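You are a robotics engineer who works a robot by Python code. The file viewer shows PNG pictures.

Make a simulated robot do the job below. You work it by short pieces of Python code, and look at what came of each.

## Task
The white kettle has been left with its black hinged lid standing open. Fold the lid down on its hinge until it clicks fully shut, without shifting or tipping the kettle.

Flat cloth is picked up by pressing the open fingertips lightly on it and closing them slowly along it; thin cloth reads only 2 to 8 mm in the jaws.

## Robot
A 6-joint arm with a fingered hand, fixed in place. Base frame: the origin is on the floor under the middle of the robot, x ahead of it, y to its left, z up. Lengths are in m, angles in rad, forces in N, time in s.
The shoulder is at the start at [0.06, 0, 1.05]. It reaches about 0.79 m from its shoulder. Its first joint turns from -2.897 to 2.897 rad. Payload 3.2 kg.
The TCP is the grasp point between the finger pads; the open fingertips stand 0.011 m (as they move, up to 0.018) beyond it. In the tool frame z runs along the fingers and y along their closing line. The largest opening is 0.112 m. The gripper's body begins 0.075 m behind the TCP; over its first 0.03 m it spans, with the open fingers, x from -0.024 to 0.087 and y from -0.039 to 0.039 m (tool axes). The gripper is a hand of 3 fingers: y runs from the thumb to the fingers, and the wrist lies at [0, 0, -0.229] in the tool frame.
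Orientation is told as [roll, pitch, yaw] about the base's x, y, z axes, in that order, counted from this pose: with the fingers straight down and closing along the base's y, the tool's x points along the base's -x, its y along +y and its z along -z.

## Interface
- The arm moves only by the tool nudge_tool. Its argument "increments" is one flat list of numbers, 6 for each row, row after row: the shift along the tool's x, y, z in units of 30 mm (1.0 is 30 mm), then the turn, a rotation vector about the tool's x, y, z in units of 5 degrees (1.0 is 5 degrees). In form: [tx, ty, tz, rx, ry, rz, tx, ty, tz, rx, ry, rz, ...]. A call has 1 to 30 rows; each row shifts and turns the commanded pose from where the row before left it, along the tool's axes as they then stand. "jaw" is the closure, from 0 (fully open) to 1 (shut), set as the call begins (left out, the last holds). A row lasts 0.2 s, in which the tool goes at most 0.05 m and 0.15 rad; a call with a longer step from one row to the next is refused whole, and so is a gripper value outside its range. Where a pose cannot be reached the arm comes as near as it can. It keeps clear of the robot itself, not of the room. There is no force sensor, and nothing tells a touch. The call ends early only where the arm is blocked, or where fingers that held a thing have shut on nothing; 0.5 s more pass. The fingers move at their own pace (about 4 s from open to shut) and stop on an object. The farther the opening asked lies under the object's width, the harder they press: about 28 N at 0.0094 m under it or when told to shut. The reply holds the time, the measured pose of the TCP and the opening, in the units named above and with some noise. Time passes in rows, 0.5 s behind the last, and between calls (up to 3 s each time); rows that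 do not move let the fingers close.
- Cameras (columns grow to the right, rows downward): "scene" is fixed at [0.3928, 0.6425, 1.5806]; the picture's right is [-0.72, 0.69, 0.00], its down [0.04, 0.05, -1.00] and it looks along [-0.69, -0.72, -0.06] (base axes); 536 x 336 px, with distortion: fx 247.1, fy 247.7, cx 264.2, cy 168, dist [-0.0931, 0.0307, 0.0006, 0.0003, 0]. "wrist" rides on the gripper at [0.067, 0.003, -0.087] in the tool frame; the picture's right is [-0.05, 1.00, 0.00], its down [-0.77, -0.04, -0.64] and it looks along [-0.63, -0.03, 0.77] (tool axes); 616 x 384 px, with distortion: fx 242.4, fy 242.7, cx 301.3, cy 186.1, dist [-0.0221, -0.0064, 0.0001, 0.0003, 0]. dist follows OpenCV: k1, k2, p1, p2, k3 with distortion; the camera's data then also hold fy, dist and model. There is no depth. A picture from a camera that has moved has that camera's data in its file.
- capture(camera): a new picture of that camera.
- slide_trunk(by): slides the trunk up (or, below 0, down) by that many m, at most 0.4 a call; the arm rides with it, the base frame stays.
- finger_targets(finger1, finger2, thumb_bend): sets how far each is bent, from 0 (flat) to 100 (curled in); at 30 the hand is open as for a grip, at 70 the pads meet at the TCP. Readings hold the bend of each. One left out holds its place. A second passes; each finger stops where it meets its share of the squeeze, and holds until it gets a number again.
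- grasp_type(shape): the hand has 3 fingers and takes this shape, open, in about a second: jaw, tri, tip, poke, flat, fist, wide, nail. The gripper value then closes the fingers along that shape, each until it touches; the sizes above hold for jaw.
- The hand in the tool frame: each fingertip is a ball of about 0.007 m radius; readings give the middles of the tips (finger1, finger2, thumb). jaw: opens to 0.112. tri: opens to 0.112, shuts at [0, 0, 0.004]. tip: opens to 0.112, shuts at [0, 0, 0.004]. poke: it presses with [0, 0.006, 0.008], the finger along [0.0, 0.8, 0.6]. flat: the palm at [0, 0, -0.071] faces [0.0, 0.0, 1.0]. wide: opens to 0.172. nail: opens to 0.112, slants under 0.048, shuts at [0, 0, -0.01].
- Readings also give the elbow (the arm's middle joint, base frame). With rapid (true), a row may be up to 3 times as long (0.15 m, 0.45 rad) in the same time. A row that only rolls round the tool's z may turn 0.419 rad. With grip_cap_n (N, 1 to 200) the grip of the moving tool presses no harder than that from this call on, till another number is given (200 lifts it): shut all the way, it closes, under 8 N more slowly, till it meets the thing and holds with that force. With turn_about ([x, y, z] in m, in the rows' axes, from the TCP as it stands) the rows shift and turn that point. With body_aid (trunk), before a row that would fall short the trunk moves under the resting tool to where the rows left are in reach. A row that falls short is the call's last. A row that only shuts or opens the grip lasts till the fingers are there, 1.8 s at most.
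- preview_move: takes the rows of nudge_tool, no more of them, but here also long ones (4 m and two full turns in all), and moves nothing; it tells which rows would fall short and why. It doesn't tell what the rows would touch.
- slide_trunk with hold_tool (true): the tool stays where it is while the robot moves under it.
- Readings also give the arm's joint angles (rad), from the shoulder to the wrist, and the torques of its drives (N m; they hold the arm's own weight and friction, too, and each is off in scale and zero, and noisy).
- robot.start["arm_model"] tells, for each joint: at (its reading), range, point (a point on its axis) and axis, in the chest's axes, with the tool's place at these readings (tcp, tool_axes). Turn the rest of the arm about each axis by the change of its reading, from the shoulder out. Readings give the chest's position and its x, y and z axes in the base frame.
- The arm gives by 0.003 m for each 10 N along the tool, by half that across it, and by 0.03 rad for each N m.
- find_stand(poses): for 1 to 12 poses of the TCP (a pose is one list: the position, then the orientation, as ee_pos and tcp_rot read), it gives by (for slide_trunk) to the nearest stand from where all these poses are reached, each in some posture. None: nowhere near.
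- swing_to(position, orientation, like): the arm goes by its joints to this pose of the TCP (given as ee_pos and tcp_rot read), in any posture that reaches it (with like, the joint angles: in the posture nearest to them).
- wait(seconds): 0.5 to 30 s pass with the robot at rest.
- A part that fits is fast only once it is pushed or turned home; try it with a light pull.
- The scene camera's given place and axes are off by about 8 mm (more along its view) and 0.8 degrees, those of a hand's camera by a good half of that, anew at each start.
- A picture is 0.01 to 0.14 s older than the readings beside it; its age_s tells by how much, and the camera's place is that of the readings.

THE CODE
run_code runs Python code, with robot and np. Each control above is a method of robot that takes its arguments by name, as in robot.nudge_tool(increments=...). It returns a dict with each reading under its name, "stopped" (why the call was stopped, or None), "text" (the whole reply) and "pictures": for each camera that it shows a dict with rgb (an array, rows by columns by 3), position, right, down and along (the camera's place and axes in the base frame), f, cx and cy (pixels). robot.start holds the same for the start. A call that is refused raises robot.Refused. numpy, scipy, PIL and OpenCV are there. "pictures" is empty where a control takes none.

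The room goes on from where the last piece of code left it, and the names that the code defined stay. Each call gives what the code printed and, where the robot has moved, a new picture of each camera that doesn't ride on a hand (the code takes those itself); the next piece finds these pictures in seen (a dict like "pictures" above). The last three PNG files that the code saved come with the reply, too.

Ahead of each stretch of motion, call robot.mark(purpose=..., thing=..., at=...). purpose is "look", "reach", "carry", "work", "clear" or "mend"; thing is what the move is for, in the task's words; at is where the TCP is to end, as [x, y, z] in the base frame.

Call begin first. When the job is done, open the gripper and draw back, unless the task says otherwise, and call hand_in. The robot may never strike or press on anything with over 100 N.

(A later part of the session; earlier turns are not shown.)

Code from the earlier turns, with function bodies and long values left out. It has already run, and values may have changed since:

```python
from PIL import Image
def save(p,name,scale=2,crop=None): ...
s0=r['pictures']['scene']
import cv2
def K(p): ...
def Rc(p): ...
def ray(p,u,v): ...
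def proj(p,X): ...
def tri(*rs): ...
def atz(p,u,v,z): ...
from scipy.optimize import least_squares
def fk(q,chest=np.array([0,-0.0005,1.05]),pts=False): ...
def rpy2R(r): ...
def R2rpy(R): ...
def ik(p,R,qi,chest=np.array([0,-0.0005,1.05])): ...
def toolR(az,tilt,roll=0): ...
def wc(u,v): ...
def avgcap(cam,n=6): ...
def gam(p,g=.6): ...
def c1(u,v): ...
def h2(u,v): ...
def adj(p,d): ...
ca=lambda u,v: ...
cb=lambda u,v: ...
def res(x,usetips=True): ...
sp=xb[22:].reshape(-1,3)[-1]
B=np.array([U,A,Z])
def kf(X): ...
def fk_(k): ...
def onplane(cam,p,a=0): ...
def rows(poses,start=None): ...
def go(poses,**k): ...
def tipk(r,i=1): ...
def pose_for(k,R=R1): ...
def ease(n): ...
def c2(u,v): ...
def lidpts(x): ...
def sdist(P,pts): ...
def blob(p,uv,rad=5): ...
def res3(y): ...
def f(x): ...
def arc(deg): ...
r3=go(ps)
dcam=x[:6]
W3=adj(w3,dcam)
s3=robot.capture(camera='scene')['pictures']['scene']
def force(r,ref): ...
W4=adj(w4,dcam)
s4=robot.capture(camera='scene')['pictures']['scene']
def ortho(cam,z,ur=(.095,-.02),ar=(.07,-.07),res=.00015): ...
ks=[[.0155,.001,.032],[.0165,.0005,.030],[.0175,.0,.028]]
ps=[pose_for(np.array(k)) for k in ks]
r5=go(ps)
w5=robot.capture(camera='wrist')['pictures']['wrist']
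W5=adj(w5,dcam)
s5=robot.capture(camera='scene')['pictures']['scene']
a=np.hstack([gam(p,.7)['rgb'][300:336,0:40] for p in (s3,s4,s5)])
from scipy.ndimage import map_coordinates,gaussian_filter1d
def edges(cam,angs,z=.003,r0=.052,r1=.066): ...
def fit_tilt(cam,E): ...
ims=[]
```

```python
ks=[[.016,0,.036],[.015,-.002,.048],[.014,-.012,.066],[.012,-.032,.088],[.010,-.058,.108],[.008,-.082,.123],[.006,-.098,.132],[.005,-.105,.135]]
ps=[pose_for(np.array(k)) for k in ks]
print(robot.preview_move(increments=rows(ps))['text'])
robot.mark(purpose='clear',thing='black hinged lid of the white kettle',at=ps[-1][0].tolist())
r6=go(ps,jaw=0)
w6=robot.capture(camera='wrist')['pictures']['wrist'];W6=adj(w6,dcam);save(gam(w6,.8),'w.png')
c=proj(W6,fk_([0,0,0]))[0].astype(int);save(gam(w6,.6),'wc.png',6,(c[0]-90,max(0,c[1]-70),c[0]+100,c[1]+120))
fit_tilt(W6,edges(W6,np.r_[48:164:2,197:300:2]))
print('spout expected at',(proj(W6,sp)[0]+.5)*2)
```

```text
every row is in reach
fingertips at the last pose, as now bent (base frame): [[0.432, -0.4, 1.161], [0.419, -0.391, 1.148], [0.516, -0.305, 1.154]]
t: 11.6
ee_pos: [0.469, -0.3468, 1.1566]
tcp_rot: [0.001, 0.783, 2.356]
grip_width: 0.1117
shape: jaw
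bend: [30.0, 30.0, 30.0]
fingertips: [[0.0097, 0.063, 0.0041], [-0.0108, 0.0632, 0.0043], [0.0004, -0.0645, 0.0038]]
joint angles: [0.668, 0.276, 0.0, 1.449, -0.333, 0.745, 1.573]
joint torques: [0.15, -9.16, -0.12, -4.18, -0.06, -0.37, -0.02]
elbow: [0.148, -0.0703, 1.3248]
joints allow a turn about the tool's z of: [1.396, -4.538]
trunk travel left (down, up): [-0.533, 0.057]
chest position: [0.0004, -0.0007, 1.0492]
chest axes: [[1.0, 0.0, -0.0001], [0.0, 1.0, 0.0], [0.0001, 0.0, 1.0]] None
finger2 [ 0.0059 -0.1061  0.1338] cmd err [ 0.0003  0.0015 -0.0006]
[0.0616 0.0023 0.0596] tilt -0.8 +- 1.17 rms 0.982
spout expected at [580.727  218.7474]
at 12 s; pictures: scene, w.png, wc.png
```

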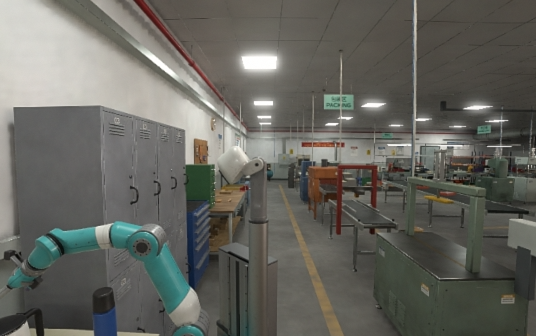

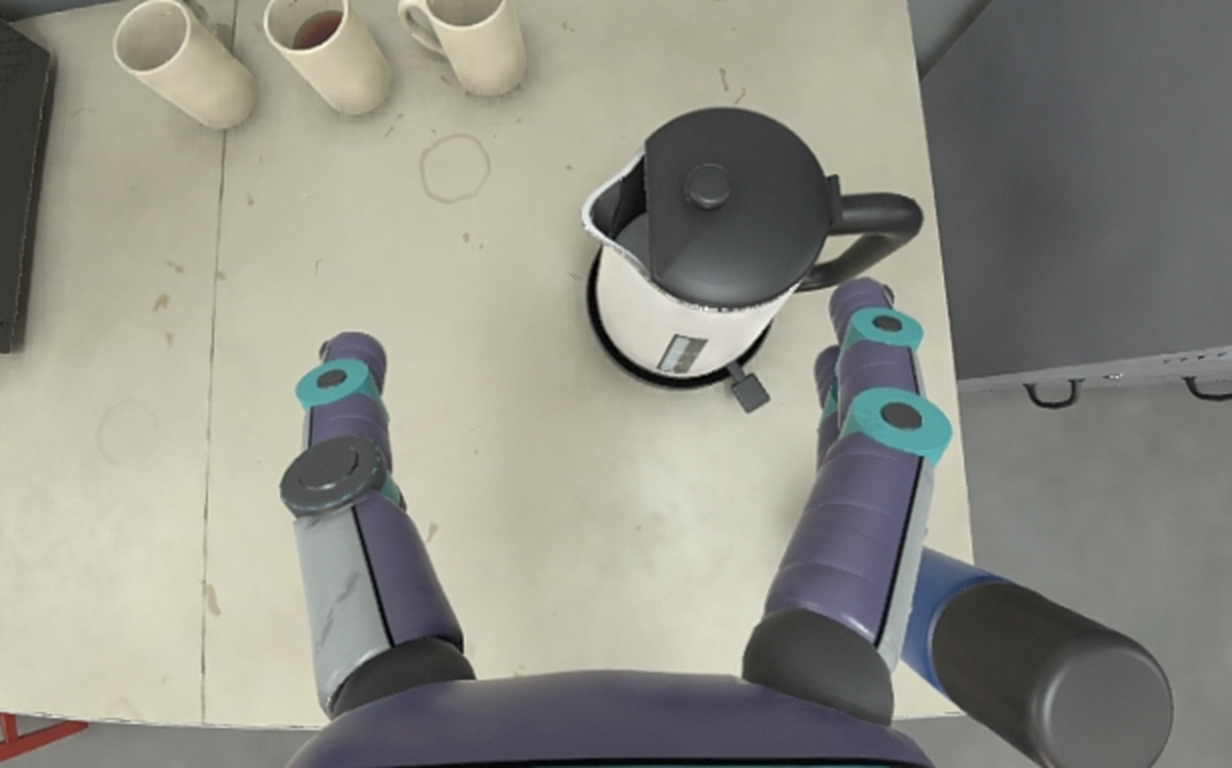

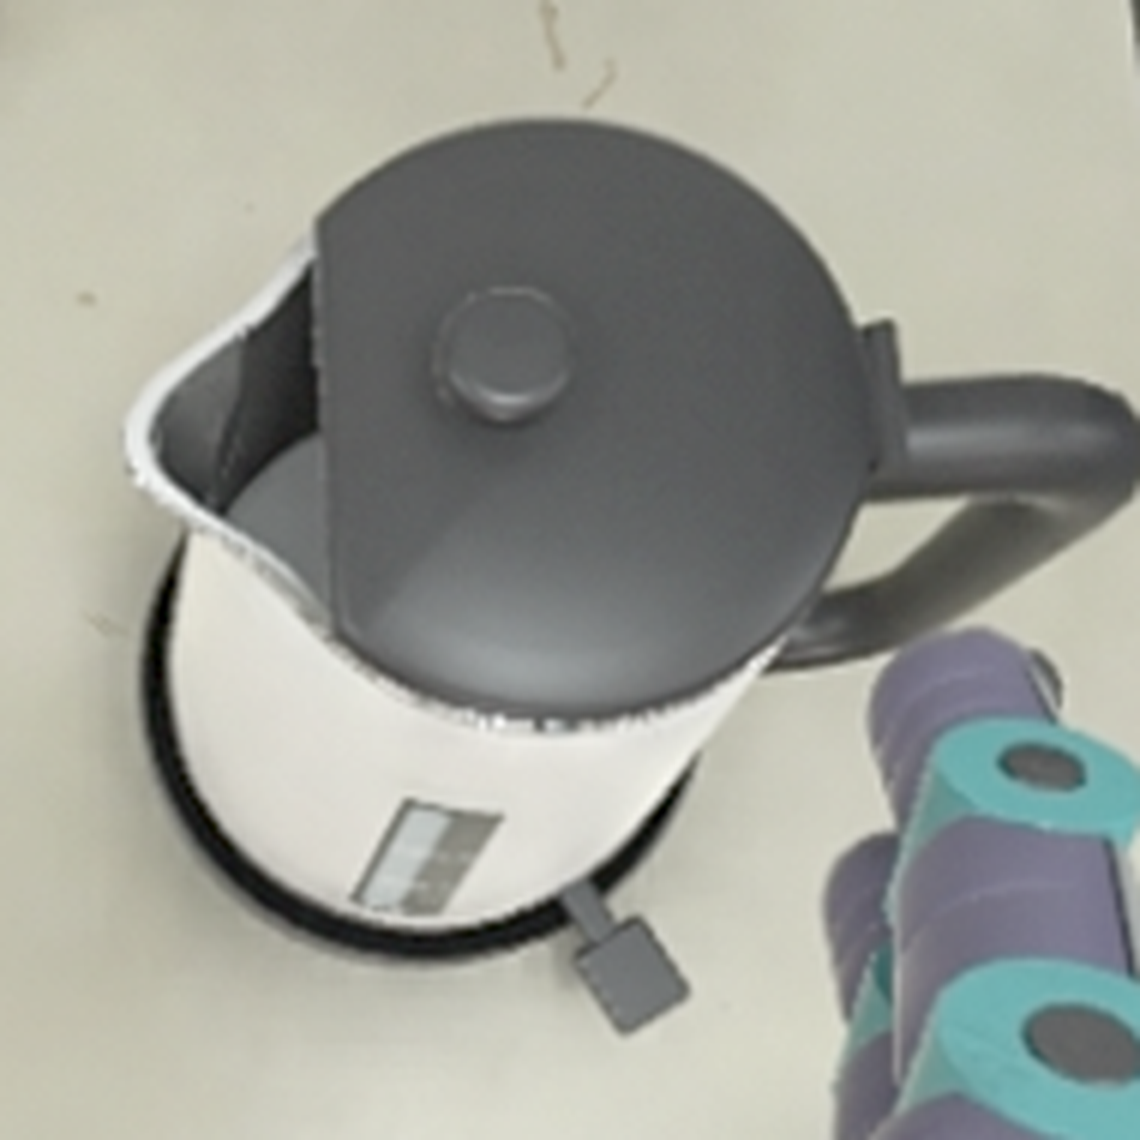

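Request:
hand_in()

```text
Handed in.
```

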